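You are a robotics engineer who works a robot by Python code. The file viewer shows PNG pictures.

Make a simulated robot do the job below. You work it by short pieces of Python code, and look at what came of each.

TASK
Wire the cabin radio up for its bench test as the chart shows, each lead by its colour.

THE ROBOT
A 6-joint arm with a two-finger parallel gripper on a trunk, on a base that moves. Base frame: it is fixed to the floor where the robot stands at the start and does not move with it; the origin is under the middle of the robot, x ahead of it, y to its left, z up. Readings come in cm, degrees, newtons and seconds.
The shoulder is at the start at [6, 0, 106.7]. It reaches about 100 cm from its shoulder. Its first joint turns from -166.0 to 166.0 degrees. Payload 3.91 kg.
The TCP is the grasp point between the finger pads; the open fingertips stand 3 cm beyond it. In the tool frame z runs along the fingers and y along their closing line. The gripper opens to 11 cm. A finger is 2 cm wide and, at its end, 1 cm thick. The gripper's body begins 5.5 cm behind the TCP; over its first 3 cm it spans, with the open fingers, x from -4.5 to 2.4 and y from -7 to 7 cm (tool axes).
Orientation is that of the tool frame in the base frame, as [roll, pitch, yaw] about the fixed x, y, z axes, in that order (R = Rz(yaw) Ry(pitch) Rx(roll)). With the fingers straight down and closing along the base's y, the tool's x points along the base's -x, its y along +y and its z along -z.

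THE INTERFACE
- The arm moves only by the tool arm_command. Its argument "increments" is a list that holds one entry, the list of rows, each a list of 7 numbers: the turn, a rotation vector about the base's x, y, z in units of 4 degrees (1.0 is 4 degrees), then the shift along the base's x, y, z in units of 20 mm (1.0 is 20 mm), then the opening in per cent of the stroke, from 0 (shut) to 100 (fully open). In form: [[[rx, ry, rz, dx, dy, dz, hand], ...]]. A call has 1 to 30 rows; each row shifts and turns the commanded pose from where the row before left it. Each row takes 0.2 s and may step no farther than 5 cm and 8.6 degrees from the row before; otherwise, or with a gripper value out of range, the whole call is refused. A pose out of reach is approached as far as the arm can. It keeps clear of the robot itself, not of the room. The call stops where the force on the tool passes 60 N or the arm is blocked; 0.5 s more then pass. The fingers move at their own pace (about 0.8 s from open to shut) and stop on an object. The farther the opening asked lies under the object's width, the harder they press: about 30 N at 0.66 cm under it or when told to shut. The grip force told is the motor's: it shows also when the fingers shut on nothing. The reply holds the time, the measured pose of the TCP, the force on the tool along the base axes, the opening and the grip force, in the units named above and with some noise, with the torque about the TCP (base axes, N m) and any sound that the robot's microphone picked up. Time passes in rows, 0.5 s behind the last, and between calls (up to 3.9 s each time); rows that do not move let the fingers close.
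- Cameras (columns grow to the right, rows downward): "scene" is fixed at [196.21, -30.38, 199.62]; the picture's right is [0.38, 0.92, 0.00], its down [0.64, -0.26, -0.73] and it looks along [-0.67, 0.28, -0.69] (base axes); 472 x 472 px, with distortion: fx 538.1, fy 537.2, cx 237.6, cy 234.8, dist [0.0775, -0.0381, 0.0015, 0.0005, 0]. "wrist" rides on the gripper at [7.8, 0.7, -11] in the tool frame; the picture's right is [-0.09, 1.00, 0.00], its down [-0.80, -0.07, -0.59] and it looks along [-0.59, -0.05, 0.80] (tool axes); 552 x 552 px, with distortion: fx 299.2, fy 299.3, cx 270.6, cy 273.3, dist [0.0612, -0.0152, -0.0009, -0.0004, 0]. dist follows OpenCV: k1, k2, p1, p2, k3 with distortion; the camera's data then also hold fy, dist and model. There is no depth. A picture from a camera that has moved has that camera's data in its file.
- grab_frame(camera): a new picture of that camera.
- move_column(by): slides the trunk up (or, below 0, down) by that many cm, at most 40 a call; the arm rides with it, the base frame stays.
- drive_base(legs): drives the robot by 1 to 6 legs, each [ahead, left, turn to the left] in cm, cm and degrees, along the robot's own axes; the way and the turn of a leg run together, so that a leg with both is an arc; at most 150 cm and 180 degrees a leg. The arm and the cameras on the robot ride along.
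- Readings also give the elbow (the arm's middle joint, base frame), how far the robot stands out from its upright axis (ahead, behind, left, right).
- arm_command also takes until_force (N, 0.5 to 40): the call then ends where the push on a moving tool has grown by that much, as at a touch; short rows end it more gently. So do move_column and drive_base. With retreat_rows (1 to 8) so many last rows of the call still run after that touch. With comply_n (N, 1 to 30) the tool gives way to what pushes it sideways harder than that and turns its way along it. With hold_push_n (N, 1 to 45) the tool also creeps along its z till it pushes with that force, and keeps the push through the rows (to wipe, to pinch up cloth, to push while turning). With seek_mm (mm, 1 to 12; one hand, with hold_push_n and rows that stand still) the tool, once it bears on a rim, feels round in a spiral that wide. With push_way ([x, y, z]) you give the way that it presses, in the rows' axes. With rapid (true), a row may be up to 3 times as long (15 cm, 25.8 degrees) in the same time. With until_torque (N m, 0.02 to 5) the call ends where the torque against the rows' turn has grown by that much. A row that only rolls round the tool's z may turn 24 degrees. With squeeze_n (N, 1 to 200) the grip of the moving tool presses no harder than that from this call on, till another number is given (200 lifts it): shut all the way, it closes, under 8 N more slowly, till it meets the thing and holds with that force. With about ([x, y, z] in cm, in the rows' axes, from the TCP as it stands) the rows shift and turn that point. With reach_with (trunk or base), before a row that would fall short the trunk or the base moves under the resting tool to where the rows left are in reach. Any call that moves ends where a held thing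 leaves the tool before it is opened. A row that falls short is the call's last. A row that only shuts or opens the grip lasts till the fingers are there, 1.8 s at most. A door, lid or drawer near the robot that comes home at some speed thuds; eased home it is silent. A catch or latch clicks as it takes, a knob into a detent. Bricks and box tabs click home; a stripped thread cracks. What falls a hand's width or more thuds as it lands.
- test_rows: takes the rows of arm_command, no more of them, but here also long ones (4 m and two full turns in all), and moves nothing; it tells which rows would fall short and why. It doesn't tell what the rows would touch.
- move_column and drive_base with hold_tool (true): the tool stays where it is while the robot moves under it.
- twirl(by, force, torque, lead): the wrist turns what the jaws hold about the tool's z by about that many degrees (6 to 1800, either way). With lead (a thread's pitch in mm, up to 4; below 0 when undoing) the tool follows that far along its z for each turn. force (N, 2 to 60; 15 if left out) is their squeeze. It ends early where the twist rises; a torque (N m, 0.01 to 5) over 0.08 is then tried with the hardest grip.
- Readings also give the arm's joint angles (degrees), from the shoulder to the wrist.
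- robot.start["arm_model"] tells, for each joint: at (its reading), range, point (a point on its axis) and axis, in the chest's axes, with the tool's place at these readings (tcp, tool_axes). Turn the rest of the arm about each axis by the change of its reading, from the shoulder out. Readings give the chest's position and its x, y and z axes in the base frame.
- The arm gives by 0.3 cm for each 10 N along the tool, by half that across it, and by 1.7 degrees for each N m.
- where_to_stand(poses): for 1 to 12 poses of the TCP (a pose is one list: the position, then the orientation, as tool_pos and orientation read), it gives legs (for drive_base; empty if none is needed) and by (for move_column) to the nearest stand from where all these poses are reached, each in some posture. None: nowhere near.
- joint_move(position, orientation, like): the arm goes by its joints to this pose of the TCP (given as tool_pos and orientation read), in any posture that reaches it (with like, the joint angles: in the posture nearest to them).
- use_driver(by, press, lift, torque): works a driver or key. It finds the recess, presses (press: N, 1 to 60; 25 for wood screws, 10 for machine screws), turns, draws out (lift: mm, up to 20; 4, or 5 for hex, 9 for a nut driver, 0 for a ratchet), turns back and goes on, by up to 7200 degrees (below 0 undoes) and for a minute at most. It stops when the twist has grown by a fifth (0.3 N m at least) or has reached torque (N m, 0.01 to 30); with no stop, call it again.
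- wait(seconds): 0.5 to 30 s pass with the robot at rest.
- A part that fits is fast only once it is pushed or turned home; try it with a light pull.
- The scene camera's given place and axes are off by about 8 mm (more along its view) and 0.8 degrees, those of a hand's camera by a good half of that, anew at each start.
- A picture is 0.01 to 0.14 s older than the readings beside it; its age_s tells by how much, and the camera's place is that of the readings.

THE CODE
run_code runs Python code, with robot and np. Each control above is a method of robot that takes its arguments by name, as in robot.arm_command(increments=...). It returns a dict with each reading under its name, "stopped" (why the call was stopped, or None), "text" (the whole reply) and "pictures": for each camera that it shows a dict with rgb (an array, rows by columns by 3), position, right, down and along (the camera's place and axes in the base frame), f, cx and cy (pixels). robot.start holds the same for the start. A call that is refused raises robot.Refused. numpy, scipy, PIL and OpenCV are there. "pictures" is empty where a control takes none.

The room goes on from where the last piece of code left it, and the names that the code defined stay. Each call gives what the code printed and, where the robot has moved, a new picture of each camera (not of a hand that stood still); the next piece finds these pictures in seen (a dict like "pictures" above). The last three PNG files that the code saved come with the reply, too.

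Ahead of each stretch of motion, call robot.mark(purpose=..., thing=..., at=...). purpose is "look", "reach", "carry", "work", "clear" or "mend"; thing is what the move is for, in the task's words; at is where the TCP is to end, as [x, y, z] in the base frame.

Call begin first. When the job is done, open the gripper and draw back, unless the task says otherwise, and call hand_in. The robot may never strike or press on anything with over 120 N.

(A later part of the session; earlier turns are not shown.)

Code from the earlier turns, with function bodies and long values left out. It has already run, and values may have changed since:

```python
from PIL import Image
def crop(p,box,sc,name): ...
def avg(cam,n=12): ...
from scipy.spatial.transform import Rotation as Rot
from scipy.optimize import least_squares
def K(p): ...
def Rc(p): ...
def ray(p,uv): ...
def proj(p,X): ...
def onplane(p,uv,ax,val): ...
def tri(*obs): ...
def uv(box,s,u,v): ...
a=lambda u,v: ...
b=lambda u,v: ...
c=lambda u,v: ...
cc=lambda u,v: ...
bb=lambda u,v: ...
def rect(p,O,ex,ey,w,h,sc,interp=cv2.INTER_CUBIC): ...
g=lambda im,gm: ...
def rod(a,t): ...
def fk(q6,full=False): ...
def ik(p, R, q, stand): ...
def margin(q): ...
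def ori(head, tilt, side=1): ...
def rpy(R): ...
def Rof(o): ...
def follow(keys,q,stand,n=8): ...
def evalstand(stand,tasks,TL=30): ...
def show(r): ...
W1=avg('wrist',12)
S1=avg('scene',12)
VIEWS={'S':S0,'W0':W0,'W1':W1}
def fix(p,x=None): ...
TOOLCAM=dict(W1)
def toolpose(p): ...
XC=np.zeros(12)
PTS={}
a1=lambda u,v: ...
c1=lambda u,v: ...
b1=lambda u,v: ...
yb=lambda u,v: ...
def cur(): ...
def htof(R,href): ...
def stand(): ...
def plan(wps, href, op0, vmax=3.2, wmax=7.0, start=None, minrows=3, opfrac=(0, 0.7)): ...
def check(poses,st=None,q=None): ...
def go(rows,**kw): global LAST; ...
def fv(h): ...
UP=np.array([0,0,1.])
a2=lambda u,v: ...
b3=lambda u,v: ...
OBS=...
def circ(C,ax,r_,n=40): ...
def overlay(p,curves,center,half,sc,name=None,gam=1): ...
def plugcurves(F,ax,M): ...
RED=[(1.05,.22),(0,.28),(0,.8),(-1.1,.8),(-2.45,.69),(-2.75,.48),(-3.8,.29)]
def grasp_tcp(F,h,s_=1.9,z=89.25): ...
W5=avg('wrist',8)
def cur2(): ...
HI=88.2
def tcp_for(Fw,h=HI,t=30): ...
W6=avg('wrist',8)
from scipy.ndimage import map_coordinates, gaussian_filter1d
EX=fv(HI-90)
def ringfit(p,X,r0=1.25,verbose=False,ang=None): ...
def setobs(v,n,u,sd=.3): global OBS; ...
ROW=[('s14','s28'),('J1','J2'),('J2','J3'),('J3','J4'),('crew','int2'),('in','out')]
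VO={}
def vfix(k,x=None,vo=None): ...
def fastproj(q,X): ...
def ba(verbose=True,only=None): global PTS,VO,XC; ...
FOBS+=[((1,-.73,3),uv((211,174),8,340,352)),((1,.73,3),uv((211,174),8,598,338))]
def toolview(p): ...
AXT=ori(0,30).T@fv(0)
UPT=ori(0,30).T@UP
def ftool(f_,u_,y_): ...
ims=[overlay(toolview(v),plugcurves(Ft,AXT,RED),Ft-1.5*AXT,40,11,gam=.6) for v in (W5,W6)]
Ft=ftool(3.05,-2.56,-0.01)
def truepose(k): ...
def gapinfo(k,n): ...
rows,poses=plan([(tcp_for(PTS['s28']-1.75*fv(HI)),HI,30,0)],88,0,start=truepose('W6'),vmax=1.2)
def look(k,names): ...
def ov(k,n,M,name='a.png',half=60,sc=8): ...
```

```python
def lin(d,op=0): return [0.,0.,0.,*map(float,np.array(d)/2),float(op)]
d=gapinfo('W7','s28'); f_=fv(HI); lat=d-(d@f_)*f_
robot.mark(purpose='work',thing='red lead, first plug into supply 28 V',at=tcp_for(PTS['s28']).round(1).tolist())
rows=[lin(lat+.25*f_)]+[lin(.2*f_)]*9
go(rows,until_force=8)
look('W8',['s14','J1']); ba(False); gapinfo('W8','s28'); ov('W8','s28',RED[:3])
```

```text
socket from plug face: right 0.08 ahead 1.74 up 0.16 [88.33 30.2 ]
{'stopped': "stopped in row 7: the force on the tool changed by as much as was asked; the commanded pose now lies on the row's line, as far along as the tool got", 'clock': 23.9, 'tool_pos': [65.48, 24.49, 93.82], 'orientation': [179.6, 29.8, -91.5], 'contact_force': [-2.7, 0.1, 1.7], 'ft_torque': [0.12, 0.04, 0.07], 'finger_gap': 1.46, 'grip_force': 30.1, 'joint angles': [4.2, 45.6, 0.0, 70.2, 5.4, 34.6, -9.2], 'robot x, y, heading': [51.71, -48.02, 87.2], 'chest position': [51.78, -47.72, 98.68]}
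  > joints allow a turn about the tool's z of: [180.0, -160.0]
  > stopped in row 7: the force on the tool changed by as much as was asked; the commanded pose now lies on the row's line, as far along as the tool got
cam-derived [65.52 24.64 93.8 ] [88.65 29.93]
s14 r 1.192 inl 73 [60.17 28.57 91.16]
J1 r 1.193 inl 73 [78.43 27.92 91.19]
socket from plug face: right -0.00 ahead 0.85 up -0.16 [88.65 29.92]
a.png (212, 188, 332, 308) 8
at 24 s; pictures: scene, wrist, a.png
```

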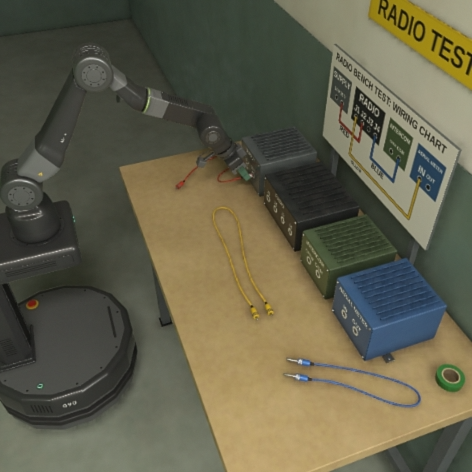

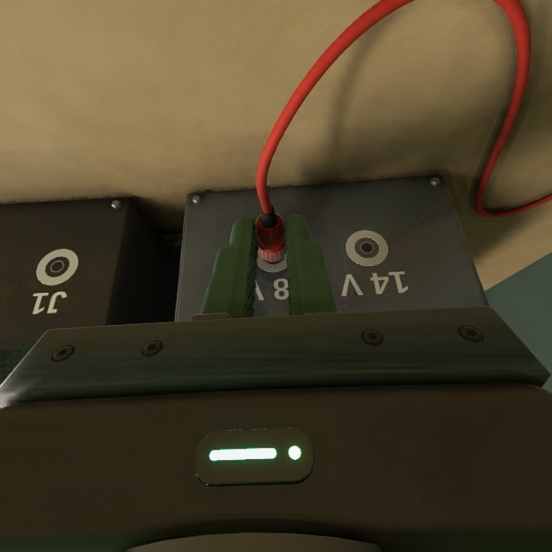

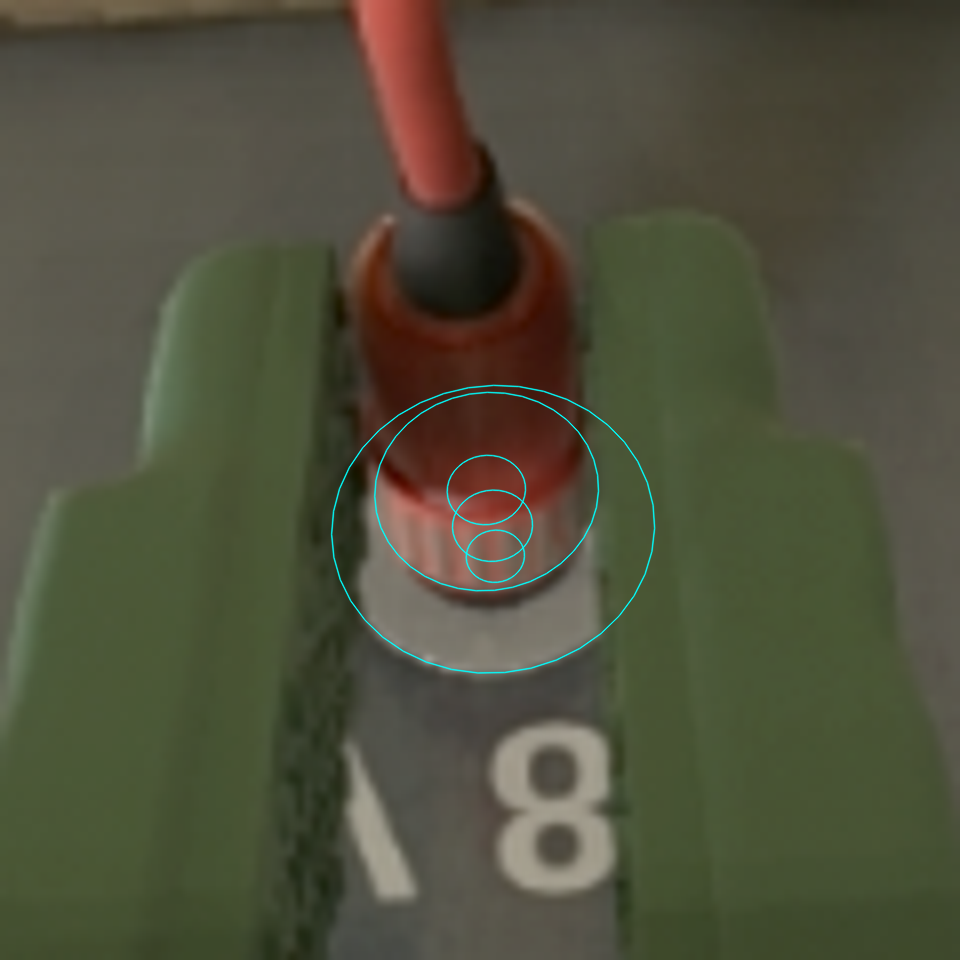

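```python
rows=[lin(.15*f_+np.array([-.04,0,0]))]+[lin(.15*f_)]*9
go(rows,until_force=20)
look('W9',['s14','J1']); ba(False); gapinfo('W9','s28'); ov('W9','s28',RED[:3])
```

```text
{'stopped': "stopped in row 10: the force on the tool changed by as much as was asked; the commanded pose now lies on the row's line, as far along as the tool got", 'clock': 26.4, 'tool_pos': [65.55, 25.15, 93.69], 'orientation': [179.9, 29.4, -91.9], 'contact_force': [-0.7, -5.8, 3.1], 'ft_torque': [-0.1, -0.03, -0.02], 'finger_gap': 1.46, 'grip_force': 30.0, 'joint angles': [3.9, 46.3, 0.0, 68.8, 4.2, 35.6, -7.7], 'robot x, y, heading': [51.71, -48.01, 87.2], 'chest position': [51.67, -47.85, 98.67]}
  > joints allow a turn about the tool's z of: [180.0, -160.0]
  > heard: snap
  > stopped in row 10: the force on the tool changed by as much as was asked; the commanded pose now lies on the row's line, as far along as the tool got
cam-derived [65.44 25.04 93.76] [88.21 29.41]
s14 r 1.21 inl 73 [60.03 28.62 91.01]
J1 r 1.207 inl 73 [78.56 27.95 91.02]
socket from plug face: right -0.00 ahead 0.32 up -0.14 [88.23 29.43]
a.png (212, 188, 332, 308) 8
at 26 s; pictures: scene, wrist, a.png
```

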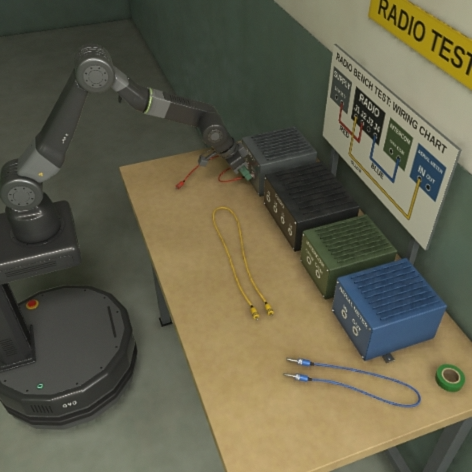

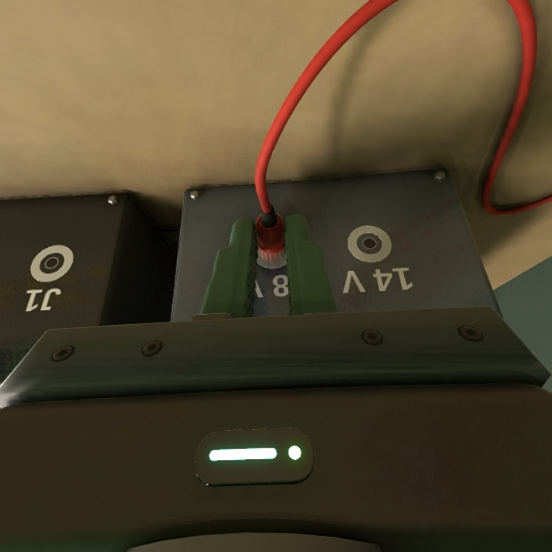

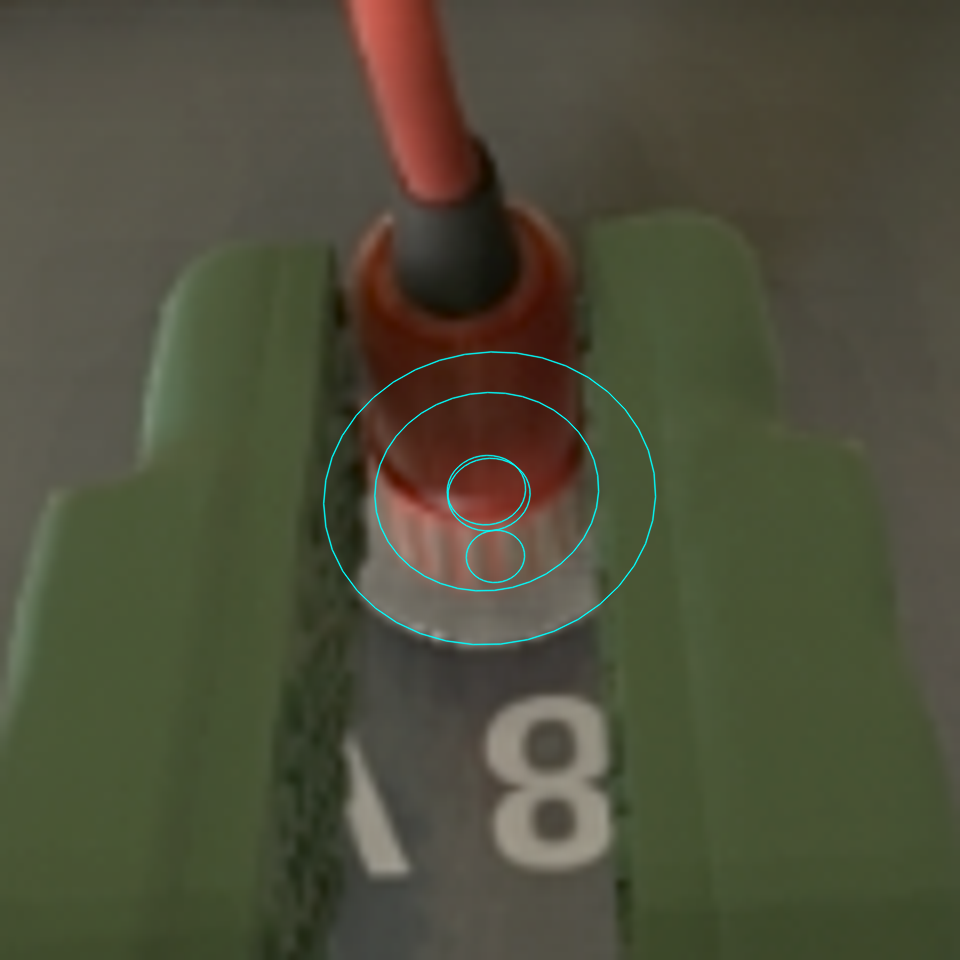

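```python
robot.mark(purpose='work',thing='red lead, first plug: light pull',at=[65.5,24.9,93.7])
go([lin(-.07*f_)]*4+[lin([0,0,0])]*3)
look('W10',['s14','J1']); ba(False); gapinfo('W10','s28'); ov('W10','s28',RED[:3])
S2=avg('scene',10); crop(S2,(160,130,280,220),9,'b.png')
```

```text
{'stopped': None, 'clock': 27.8, 'tool_pos': [65.55, 25.11, 93.64], 'orientation': [179.9, 30.2, -91.7], 'contact_force': [0.5, 3.0, -0.5], 'ft_torque': [0.05, -0.04, -0.03], 'finger_gap': 1.46, 'grip_force': 30.2, 'joint angles': [3.9, 46.0, 0.0, 69.7, 4.7, 34.2, -8.2], 'robot x, y, heading': [51.71, -48.02, 87.2], 'chest position': [51.8, -47.59, 98.7]}
  > mean force: [0.27, 3.11, -0.31]
  > joints allow a turn about the tool's z of: [180.0, -160.0]
cam-derived [65.43 25.03 93.76] [88.32 30.32]
s14 r 1.204 inl 73 [60.04 28.6  91.08]
J1 r 1.205 inl 73 [78.5  27.94 91.11]
socket from plug face: right 0.00 ahead 0.32 up -0.13 [88.32 30.32]
a.png (212, 188, 332, 308) 8
at 28 s; pictures: scene, wrist, a.png, b.png
```

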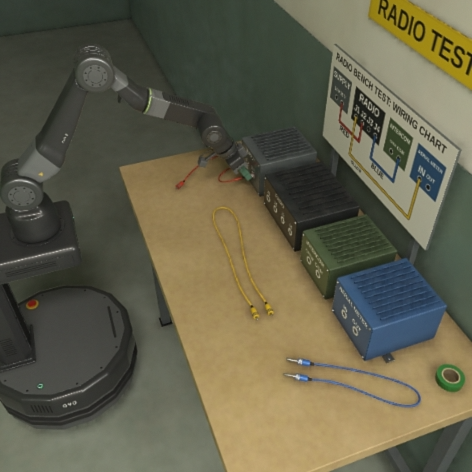

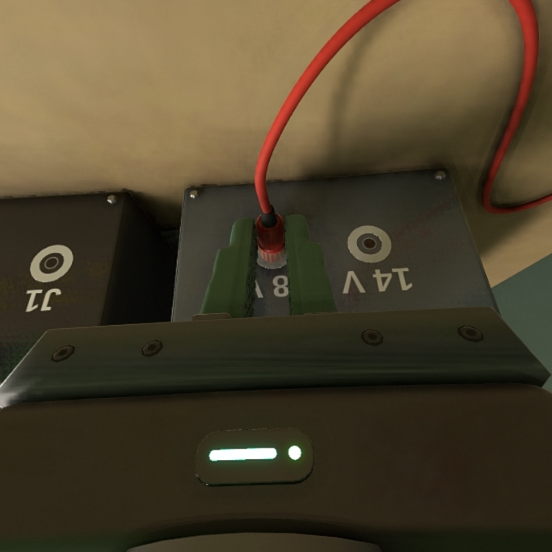

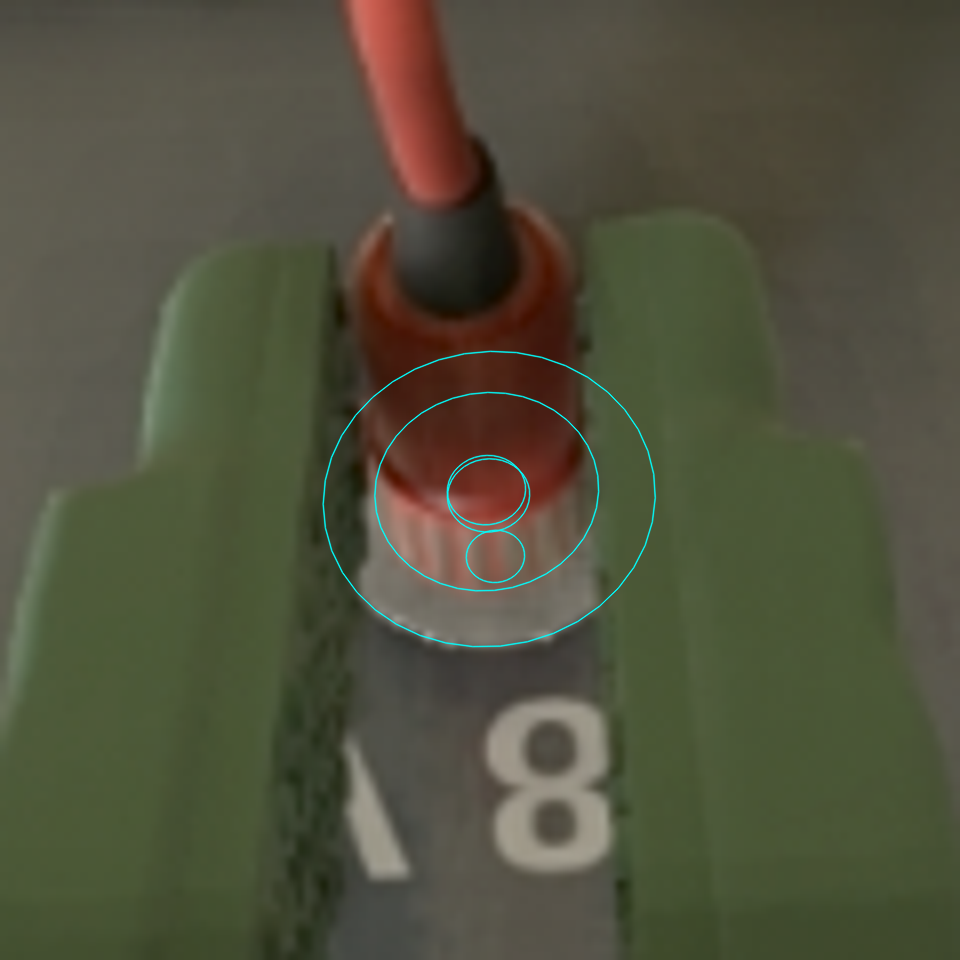

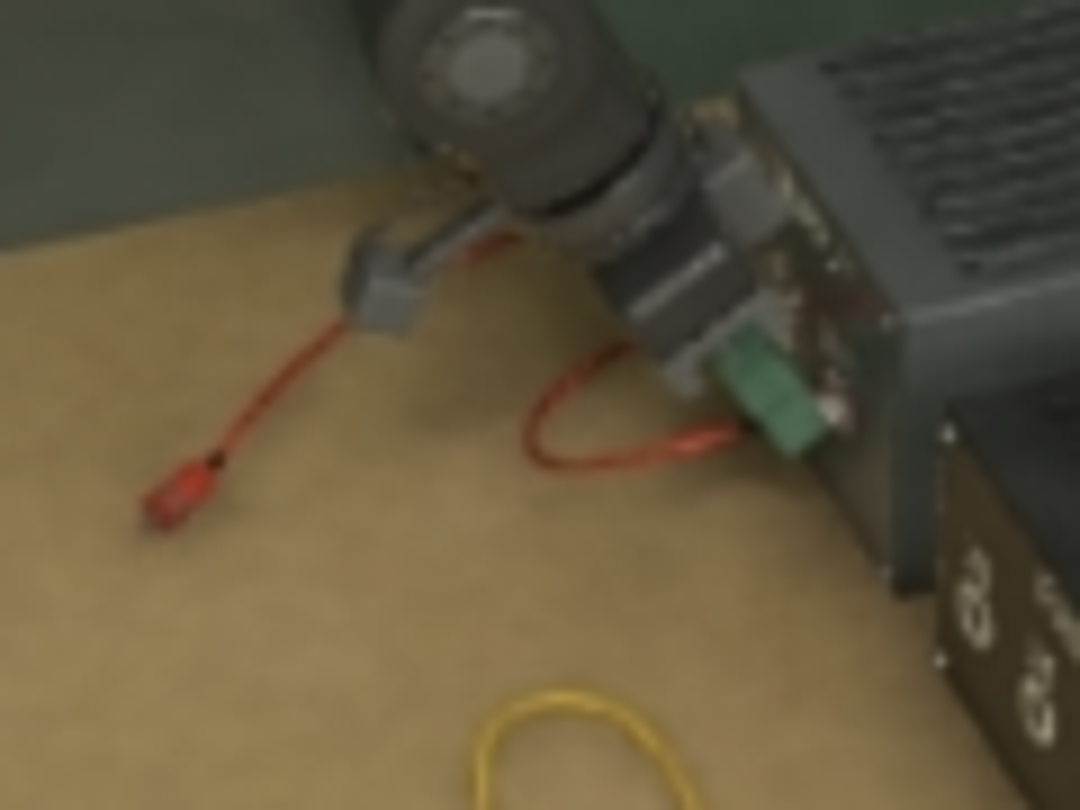

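```python
ZA=86.77
def scene_plug(Sv,tip,boot,z=ZA):
    q=fix(Sv); t_=onplane(q,tip,2,z); b_=onplane(q,boot,2,z); d=t_-b_; L=np.linalg.norm(d); h=np.degrees(np.arctan2(d[1],d[0])); print('tip',t_,'boot',b_,'len',L.round(2),'head',h.round(1)); return b_,h
bq=lambda u,v:uv((160,130),9,u,v)
b_,h=scene_plug(S2,bq(146,527),bq(222,453))
d=(S2['rgb'].astype(int)-S1['rgb'])[175:195,170:190]
F=b_+3.8*fv(h); Tg=grasp_tcp(F,h,z=89.3); pre=Tg-5*ori(h,30)[:,2]; print(Tg,pre)
p_,R_=cur2()
robot.mark(purpose='clear',thing='red lead, first plug',at=(p_-5*R_[:,2]).round(1).tolist())
rows,poses=plan([(p_-5*R_[:,2],HI,30,29)],88,29,start=(p_,R_),vmax=2)
rows=[lin([0,0,0],29),lin([0,0,0],29)]+rows
go(rows)
W11=avg('wrist',6); crop(g(W11['rgb'],.7),(190,130,370,310),6,'a.png')
```

```text
tip [57.21  3.97 86.77] boot [54.01  8.   86.77] len 5.14 head -51.6
[54.57  7.29 89.3 ] [53.02  9.25 93.63]
{'stopped': None, 'clock': 30.1, 'tool_pos': [65.58, 22.33, 98.09], 'orientation': [179.9, 30.1, -91.7], 'contact_force': [0.4, -0.3, 0.3], 'ft_torque': [0.0, 0.0, 0.0], 'finger_gap': 3.18, 'grip_force': 0.1, 'joint angles': [4.3, 39.9, 0.0, 72.5, 4.6, 37.5, -8.4], 'robot x, y, heading': [51.71, -48.03, 87.2], 'chest position': [51.8, -47.64, 98.7]}
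  > joints allow a turn about the tool's z of: [180.0, -160.0]
cam-derived [65.58 22.22 98.16] [88.36 30.25]
at 30 s; pictures: scene, wrist, a.png
```

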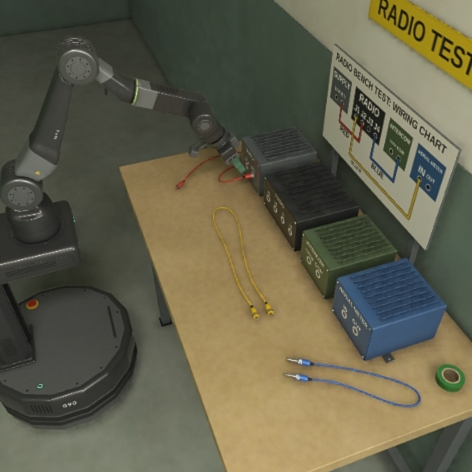

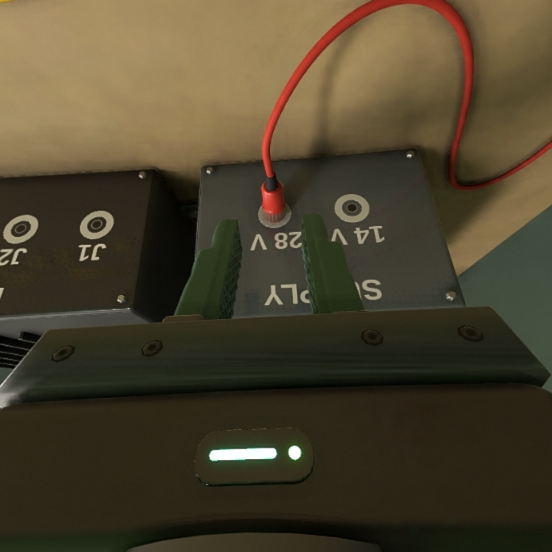

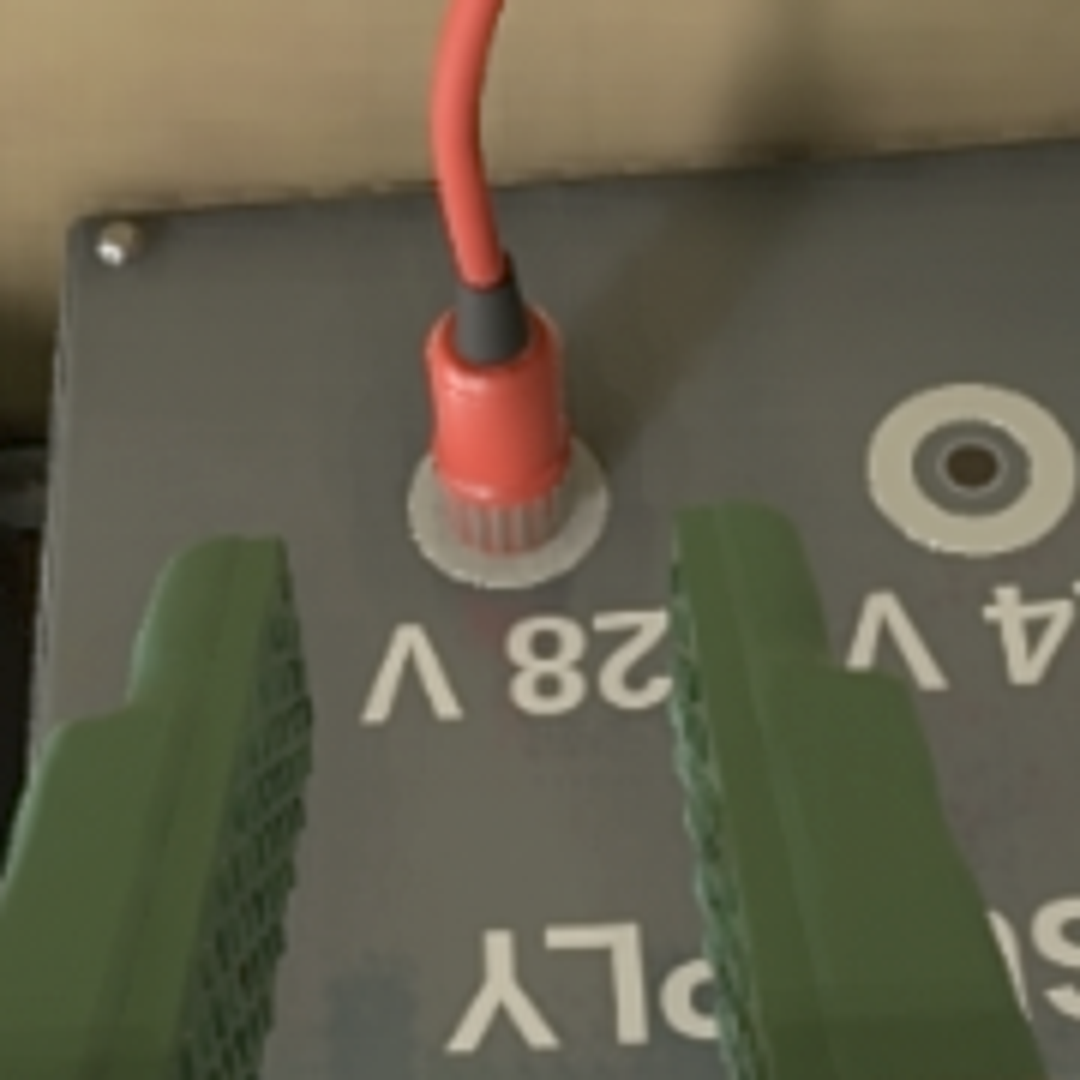

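```python
VIEWS['W11']=W11
for n in ['s14','J1','J2']: setobs('W11',n,ringfit(W11,PTS[n],r0=1.2))
robot.mark(purpose='reach',thing='red lead, second plug',at=Tg.round(1).tolist())
rows,poses=plan([((62,14.5,99),50,30,29),((55.5,9.5,97.5),-20,30,29),(pre,h,30,29)],88,29,start=cur2()); check(poses)
go(rows)
VIEWS['W12']=W12=avg('wrist',6)
overlay(W12,plugcurves(F,fv(h),RED),F-1.5*fv(h),50,10,'a.png',.7);
```

```text
rows 22 end q [-14.  48.  70. -13.  90. 156.] err 0.01 margin 15.8 minJ6 33.0 maxstep 14.4
{'stopped': None, 'clock': 34.8, 'tool_pos': [52.92, 9.24, 93.6], 'orientation': [180.0, 29.8, 128.6], 'contact_force': [-0.2, -0.1, -0.4], 'ft_torque': [0.0, 0.0, -0.01], 'finger_gap': 3.18, 'grip_force': 0.1, 'joint angles': [-14.2, 47.8, 0.0, 69.7, -13.1, 89.4, 156.2], 'robot x, y, heading': [51.71, -48.03, 87.2], 'chest position': [51.66, -47.56, 98.68]}
  > joints allow a turn about the tool's z of: [10.0, -320.0]
cam-derived [52.92  9.32 93.71] [-51.5   29.98]
a.png (221, 146, 321, 246) 10
at 35 s; pictures: scene, wrist, a.png
```

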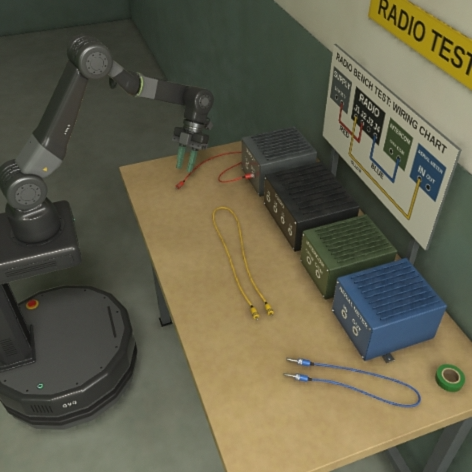

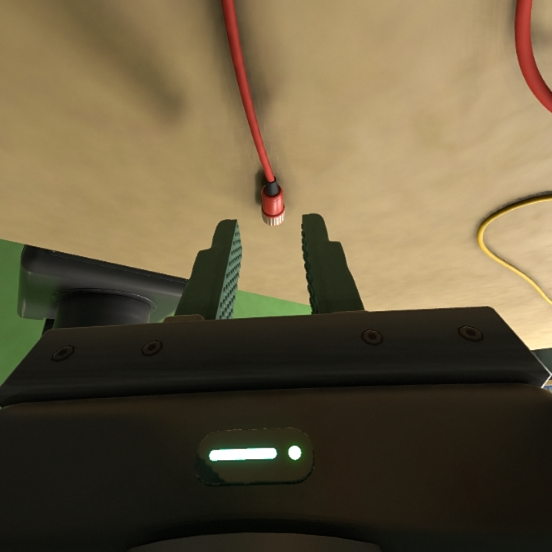

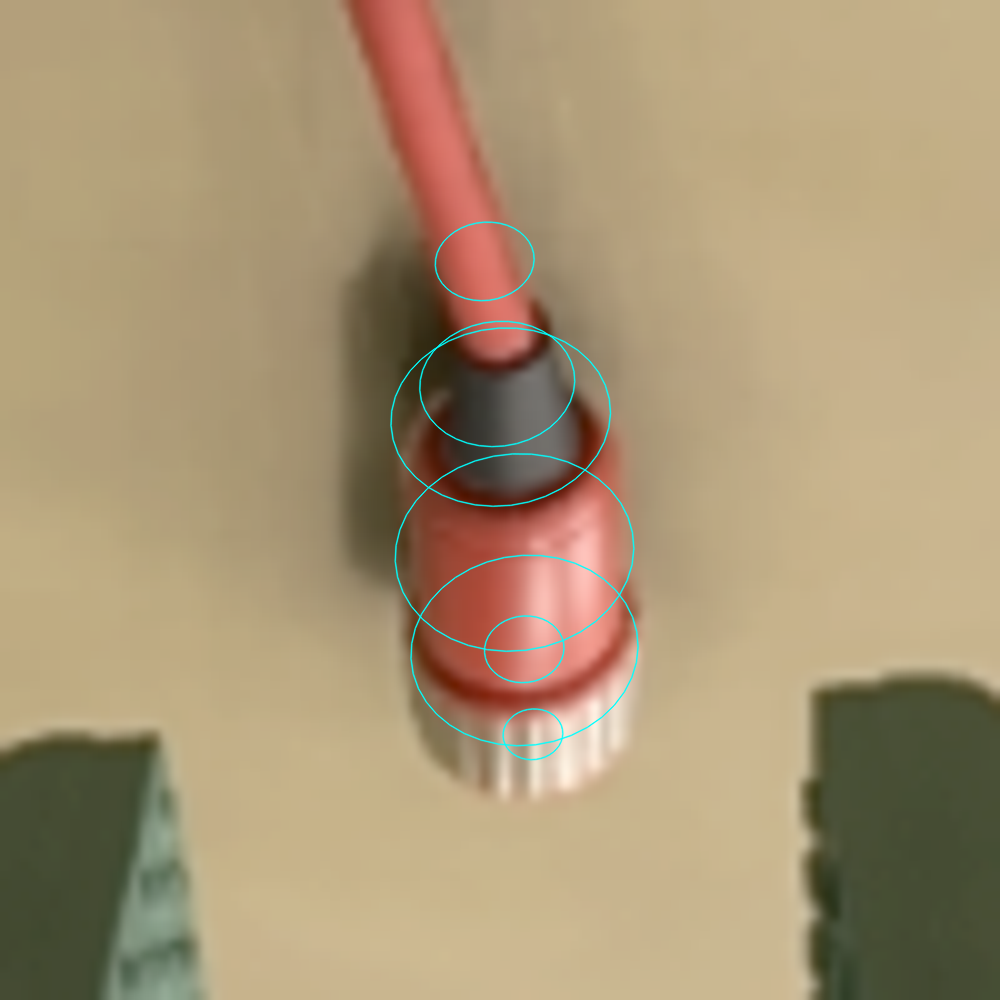

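```python
def wrist_plug(p,box,sc,face,boot,z=ZA,L=3.8):
    q=fix(p); f1=onplane(q,uv(box,sc,*face),2,z); b1_=onplane(q,uv(box,sc,*boot),2,z); d=f1-b1_; h=np.degrees(np.arctan2(d[1],d[0]))
    print('face',f1,'boot',b1_,'len',np.linalg.norm(d).round(2),'head',h.round(1)); return (f1+b1_)/2+L/2*fv(h),h
F,h=wrist_plug(W12,(221,146),10,(522,706),(498,326))
overlay(W12,plugcurves(F,fv(h),RED),F-1.5*fv(h),50,10,'a.png',.7)
Tg=grasp_tcp(F,h,s_=2.05,z=89.3); print(Tg)
robot.mark(purpose='reach',thing='red lead, second plug',at=Tg.round(1).tolist())
rows,poses=plan([(Tg,h,30,29)],h,29,vmax=1.2,start=toolpose(W12)); check(poses)
go(rows,until_force=4)
VIEWS['W13']=W13=avg('wrist',6)
overlay(W13,plugcurves(F,fv(h),RED),F-1.5*fv(h),60,8,'b.png',.7);
p_,R_=toolpose(W13); d=R_.T@(F-p_); print(d@AXT,d@UPT,d[1])
```

```text
face [56.75  4.45 86.77] boot [54.38  7.59 86.77] len 3.94 head -53.0
a.png (221, 152, 321, 252) 10
[54.88  6.94 89.3 ]
rows 7 end q [-12.  49.  76. -13.  82. 158.] err 0.01 margin 14.3 minJ6 82.0 maxstep 1.4
{'stopped': None, 'clock': 37.4, 'tool_pos': [54.59, 6.77, 89.21], 'orientation': [-179.5, 29.6, 127.3], 'contact_force': [-0.6, 0.1, 0.1], 'ft_torque': [0.0, 0.02, 0.0], 'finger_gap': 3.18, 'grip_force': 0.1, 'joint angles': [-12.6, 48.7, 0.0, 76.6, -13.0, 81.7, 157.5], 'robot x, y, heading': [51.71, -48.03, 87.2], 'chest position': [51.67, -47.57, 98.68]}
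  > joints allow a turn about the tool's z of: [10.0, -330.0]
cam-derived [54.59  6.79 89.18] [-52.91  29.84]
b.png (217, 177, 337, 297) 8
3.1104273679420853 -2.395056472365861 0.32936182086447785
at 37 s; pictures: scene, wrist, a.png, b.png
```

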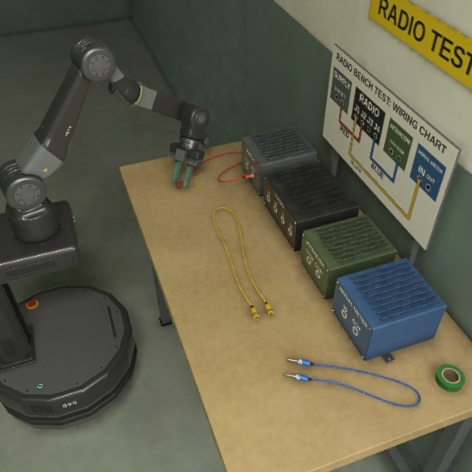

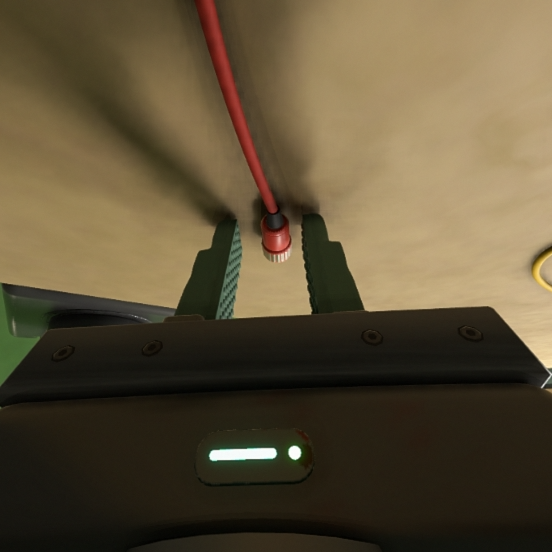

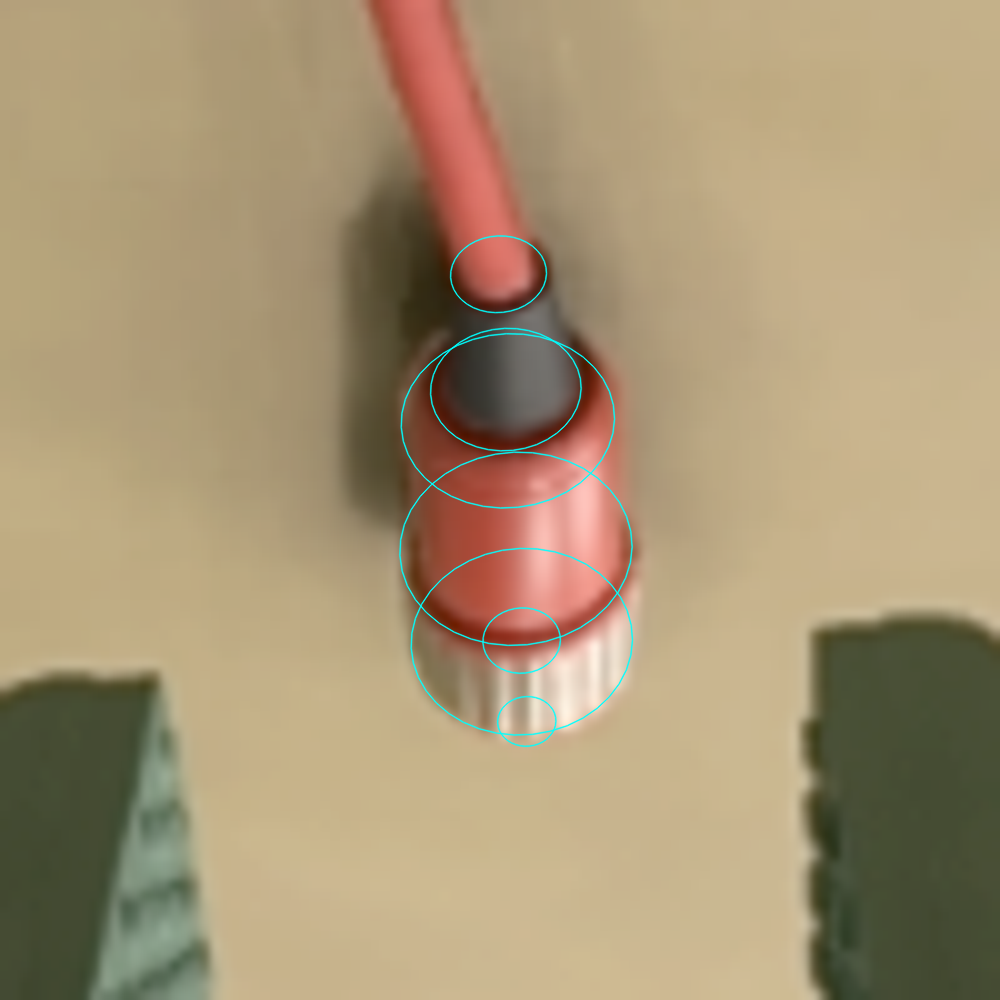

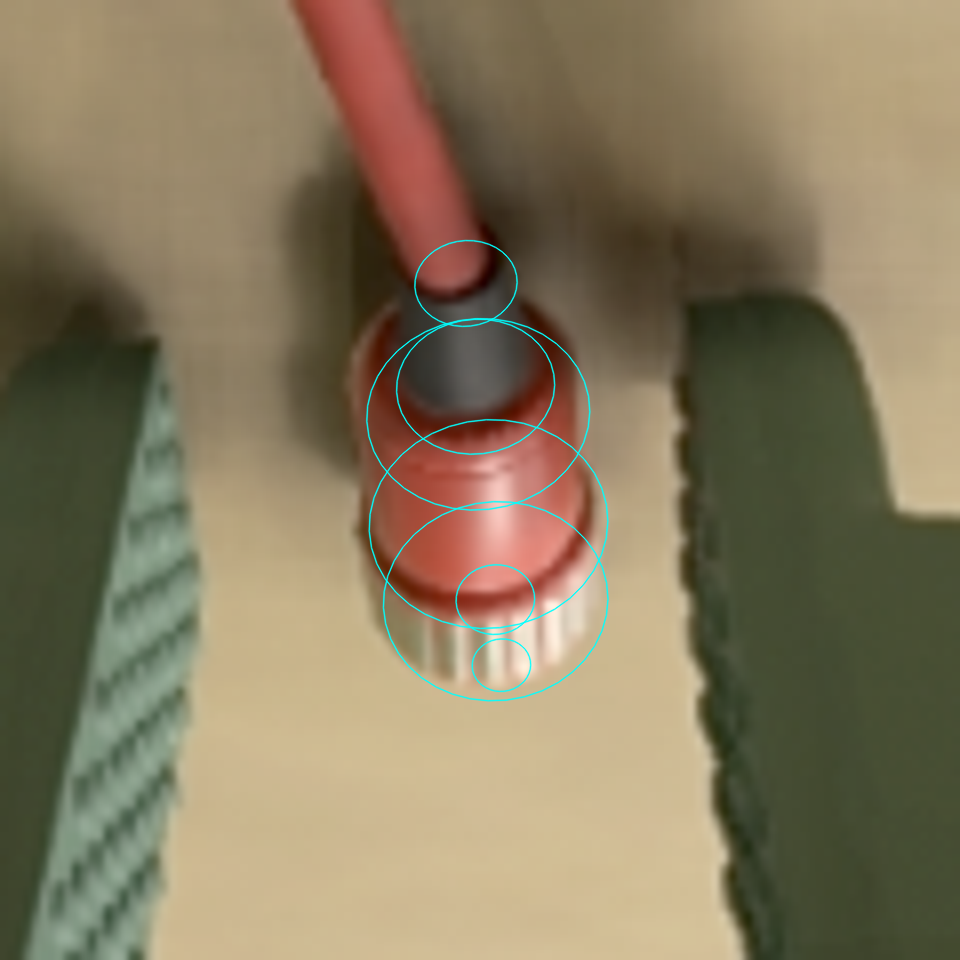

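```python
go([lin(0.17*R_[:,1],24),lin([0,0,0]),lin([0,0,0])])
VIEWS['W14']=W14=avg('wrist',6)
ims=[overlay(toolview(v),plugcurves(Ft,AXT,RED),Ft-1.5*AXT,40,11,gam=.6) for v in (W5,W14)]
Image.fromarray(np.hstack(ims)).save('a.png')
```

```text
{'stopped': None, 'clock': 38.4, 'tool_pos': [54.78, 6.88, 89.18], 'orientation': [180.0, 29.5, 127.1], 'contact_force': [-0.1, 0.4, 0.6], 'ft_torque': [0.03, -0.02, 0.0], 'finger_gap': 1.42, 'grip_force': 30.1, 'joint angles': [-12.5, 48.7, 0.0, 76.5, -13.2, 81.6, 157.6], 'robot x, y, heading': [51.71, -48.03, 87.2], 'chest position': [51.67, -47.57, 98.68]}
  > mean force: [0.03, 0.13, 0.25]
  > joints allow a turn about the tool's z of: [10.0, -330.0]
cam-derived [54.77  7.03 89.2 ] [-52.82  29.72]
at 38 s; pictures: scene, wrist, a.png
```

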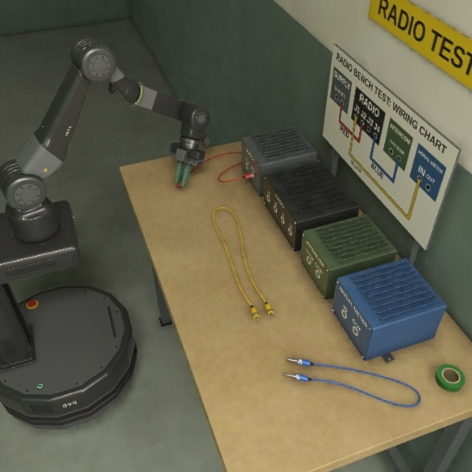

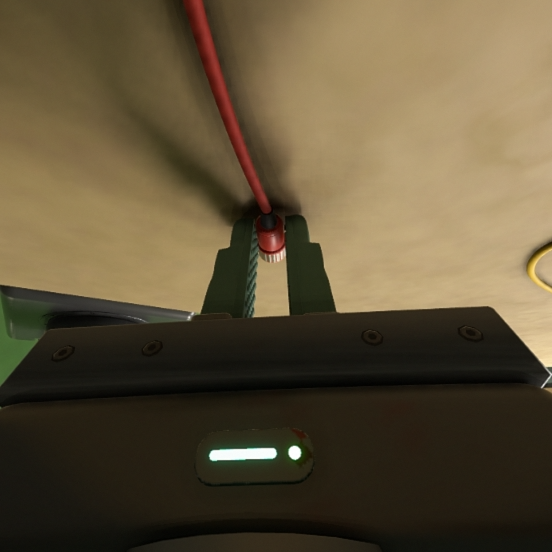

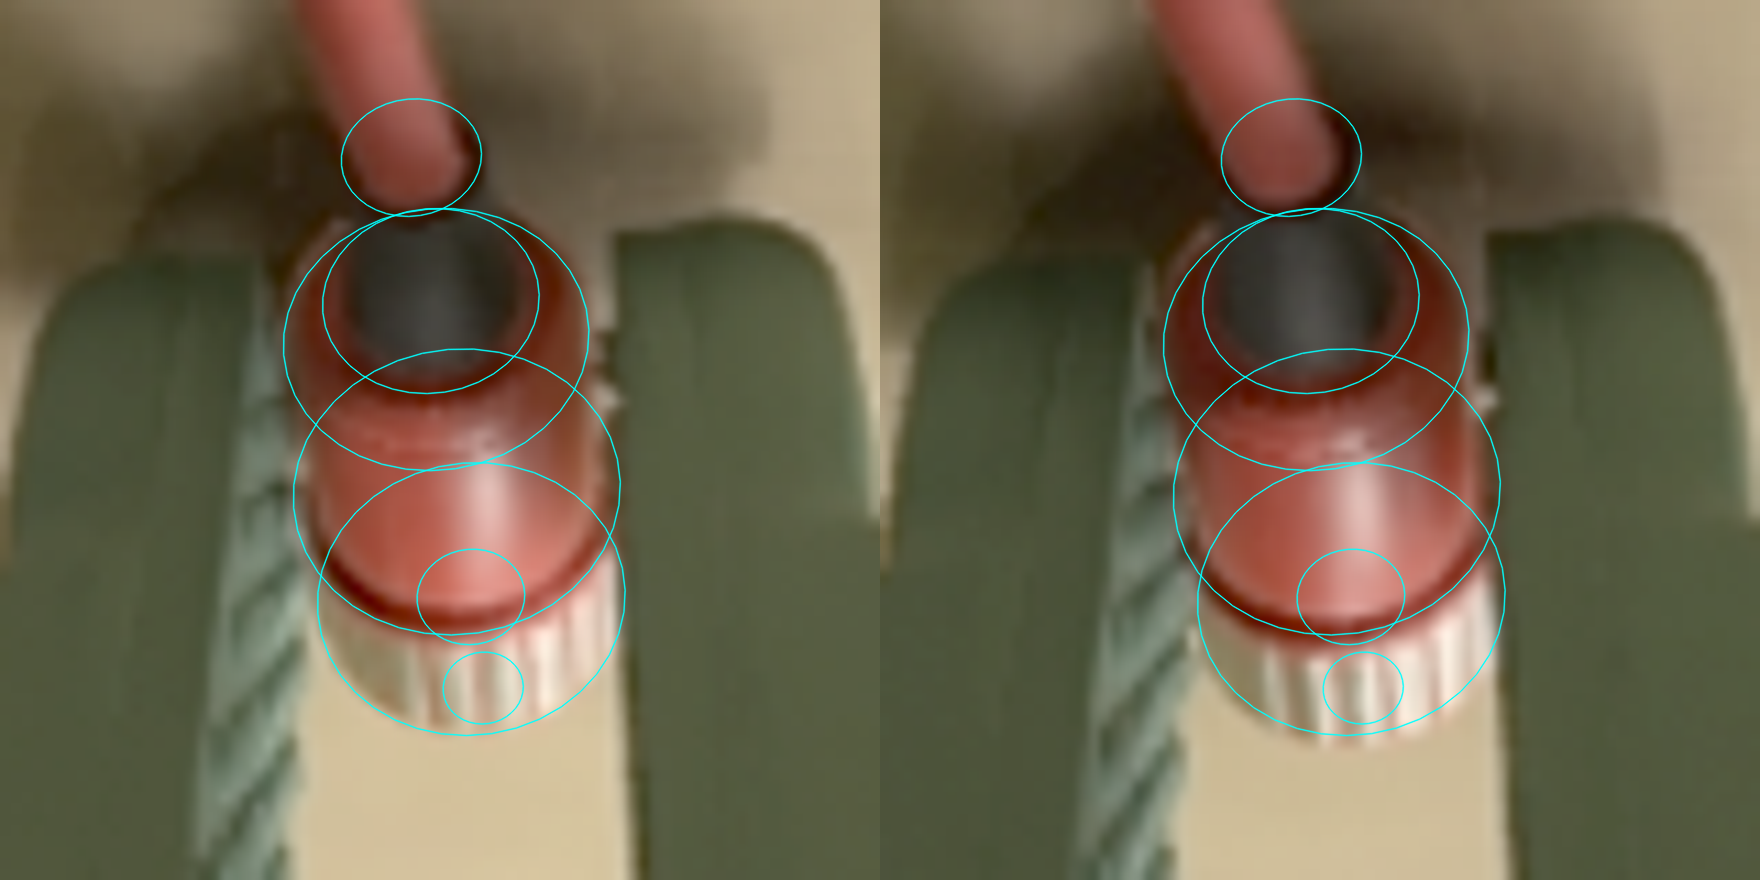

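```python
Ft=ftool(3.37,-2.64,-0.01)
p_,R_=cur2()
T=tcp_for(PTS['J2']-2.0*fv(HI)); print(T)
robot.mark(purpose='carry',thing='red lead, second plug to radio J2',at=tcp_for(PTS['J2']).round(1).tolist())
rows,poses=plan([(p_+[.5,-.3,4],h+4,30,0),((68,7,97),10,30,0),((82.5,14,95),74,30,0),(T-2.5*fv(HI),HI,30,0),(T,HI,30,0)],h,0,start=(p_,R_)); check(poses)
go(rows)
look('W15',['J1','J3','J4']); ba(only=['J2']); gapinfo('W15','J2'); ov('W15','J2',RED[:3])
```

```text
[83.84 22.4  93.76]
rows 24 end q [ 22.  51.  58.  16.  44. -32.] err 0.01 margin 15.3 minJ6 27.3 maxstep 17.2
{'stopped': None, 'clock': 43.7, 'tool_pos': [83.92, 22.39, 93.81], 'orientation': [180.0, 30.0, -92.0], 'contact_force': [-0.6, 0.0, 0.0], 'ft_torque': [0.04, 0.0, -0.01], 'finger_gap': 1.46, 'grip_force': 30.0, 'joint angles': [21.7, 50.8, 0.0, 58.0, 15.9, 44.1, -31.3], 'robot x, y, heading': [51.71, -48.03, 87.2], 'chest position': [51.67, -47.63, 98.77]}
  > joints allow a turn about the tool's z of: [200.0, -140.0]
cam-derived [83.98 22.44 93.77] [87.98 30.13]
J1 r 1.209 inl 73 [78.63 27.94 91.04]
J3 r 1.209 inl 73 [89.63 27.59 91.04]
J4 r 1.211 inl 73 [95.13 27.41 91.05]
wrist [ 0.01  0.12  0.2   0.12  0.1  -0.69] sd [0.04 0.04 0.05 0.12 0.1  0.1 ] 
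scene [-0.08  0.27 -0.22  0.03 -0.2   0.17]
J2 [84.07 27.77 91.08] sd [0.05 0.07 0.06] S[0.1 0. ] W0[-0.7 -0.3] W1[-0.1  0.3] W11[ 0. -0.] W6[-0. -0.]
fingers [-0.2 -0.4  0.7  1.8 -0.4  0.  -0.3  1.2  2.1 -0.3 -2.1 -0.5  2.  -0.1
 -2.2 -0.4]
{'W6': array([ 0.05,  0.01, -0.05, -0.02,  0.03, -0.03]), 'W7': array([-0.04, -0.04, -0.03, -0.01,  0.04, -0.01]), 'W8': array([-0.03, -0.13, -0.01, -0.02, -0.02, -0.01]), 'W9': array([ 0.04,  0.03,  0.04,  0.01, -0.05,  0.01])}
socket from plug face: right -0.04 ahead 1.94 up -0.10 [88.   30.14]
a.png (212, 190, 332, 310) 8
at 44 s; pictures: scene, wrist, a.png
```

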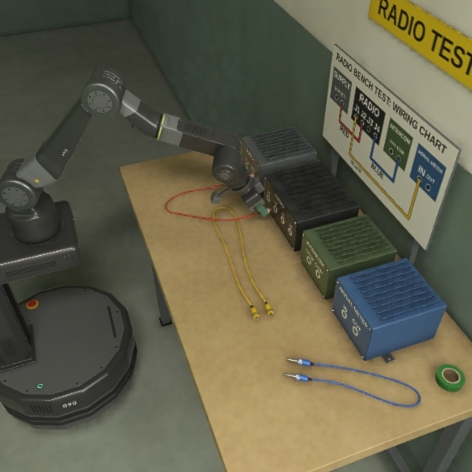

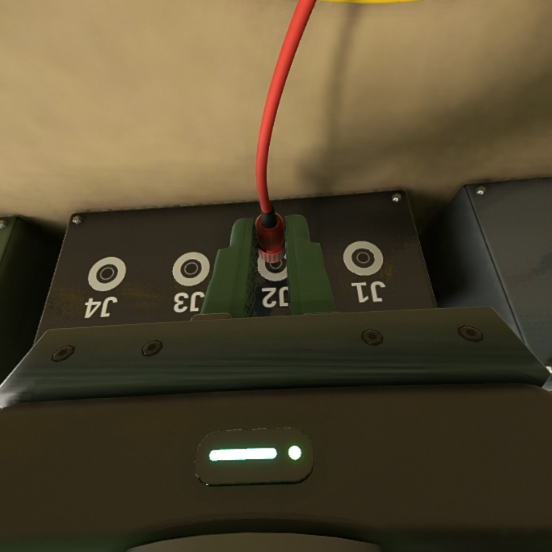

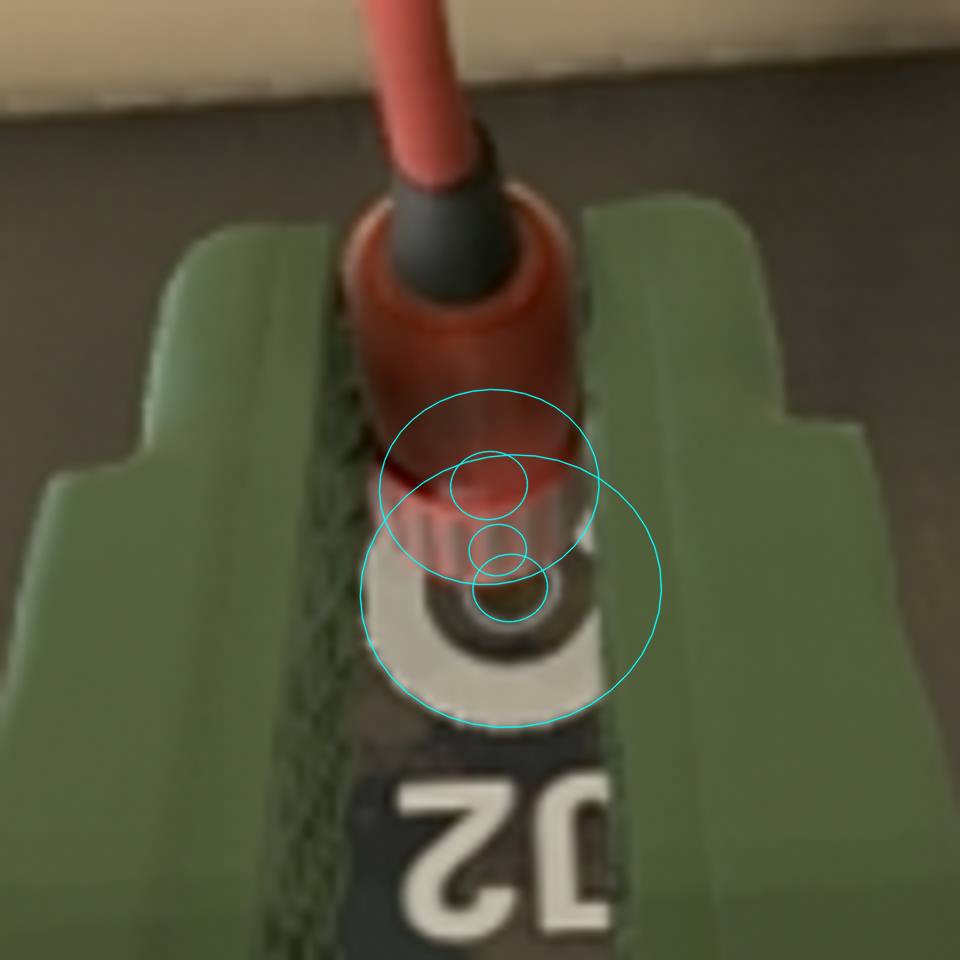

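```python
def insert(k,n,extra=1.3,force=20,step=.2):
    d=gapinfo(k,n); lat=d-(d@f_)*f_; L=d@f_+extra; nn=int(np.ceil(L/step))
    rows=[lin(lat+step*f_)]+[lin(step*f_)]*(nn-1)
    return go(rows,until_force=force)
robot.mark(purpose='work',thing='red lead, second plug into radio J2',at=tcp_for(PTS['J2']).round(1).tolist())
insert('W15','J2')
look('W16',['J1','J3','J4']); ba(False); gapinfo('W16','J2'); ov('W16','J2',RED[:3])
```

```text
socket from plug face: right -0.04 ahead 1.94 up -0.10 [88.   30.14]
{'stopped': "stopped in row 17: the force on the tool changed by as much as was asked; the commanded pose now lies on the row's line, as far along as the tool got", 'clock': 47.5, 'tool_pos': [84.06, 24.68, 93.56], 'orientation': [179.8, 28.9, -91.7], 'contact_force': [-0.2, -5.4, 0.6], 'ft_torque': [-0.04, 0.02, -0.01], 'finger_gap': 1.46, 'grip_force': 30.5, 'joint angles': [20.9, 53.7, 0.0, 52.6, 14.5, 47.3, -29.3], 'robot x, y, heading': [51.72, -48.01, 87.2], 'chest position': [51.67, -47.65, 98.77]}
  > joints allow a turn about the tool's z of: [200.0, -140.0]
  > heard: snap
  > stopped in row 17: the force on the tool changed by as much as was asked; the commanded pose now lies on the row's line, as far along as the tool got
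cam-derived [83.95 24.67 93.64] [88.24 29.15]
J1 r 1.207 inl 73 [78.53 27.95 91.05]
J3 r 1.209 inl 73 [89.54 27.59 91.04]
J4 r 1.21 inl 73 [95.05 27.41 91.04]
socket from plug face: right -0.01 ahead -0.24 up 0.10 [88.25 29.16]
a.png (212, 190, 332, 310) 8
at 48 s; pictures: scene, wrist, a.png
```

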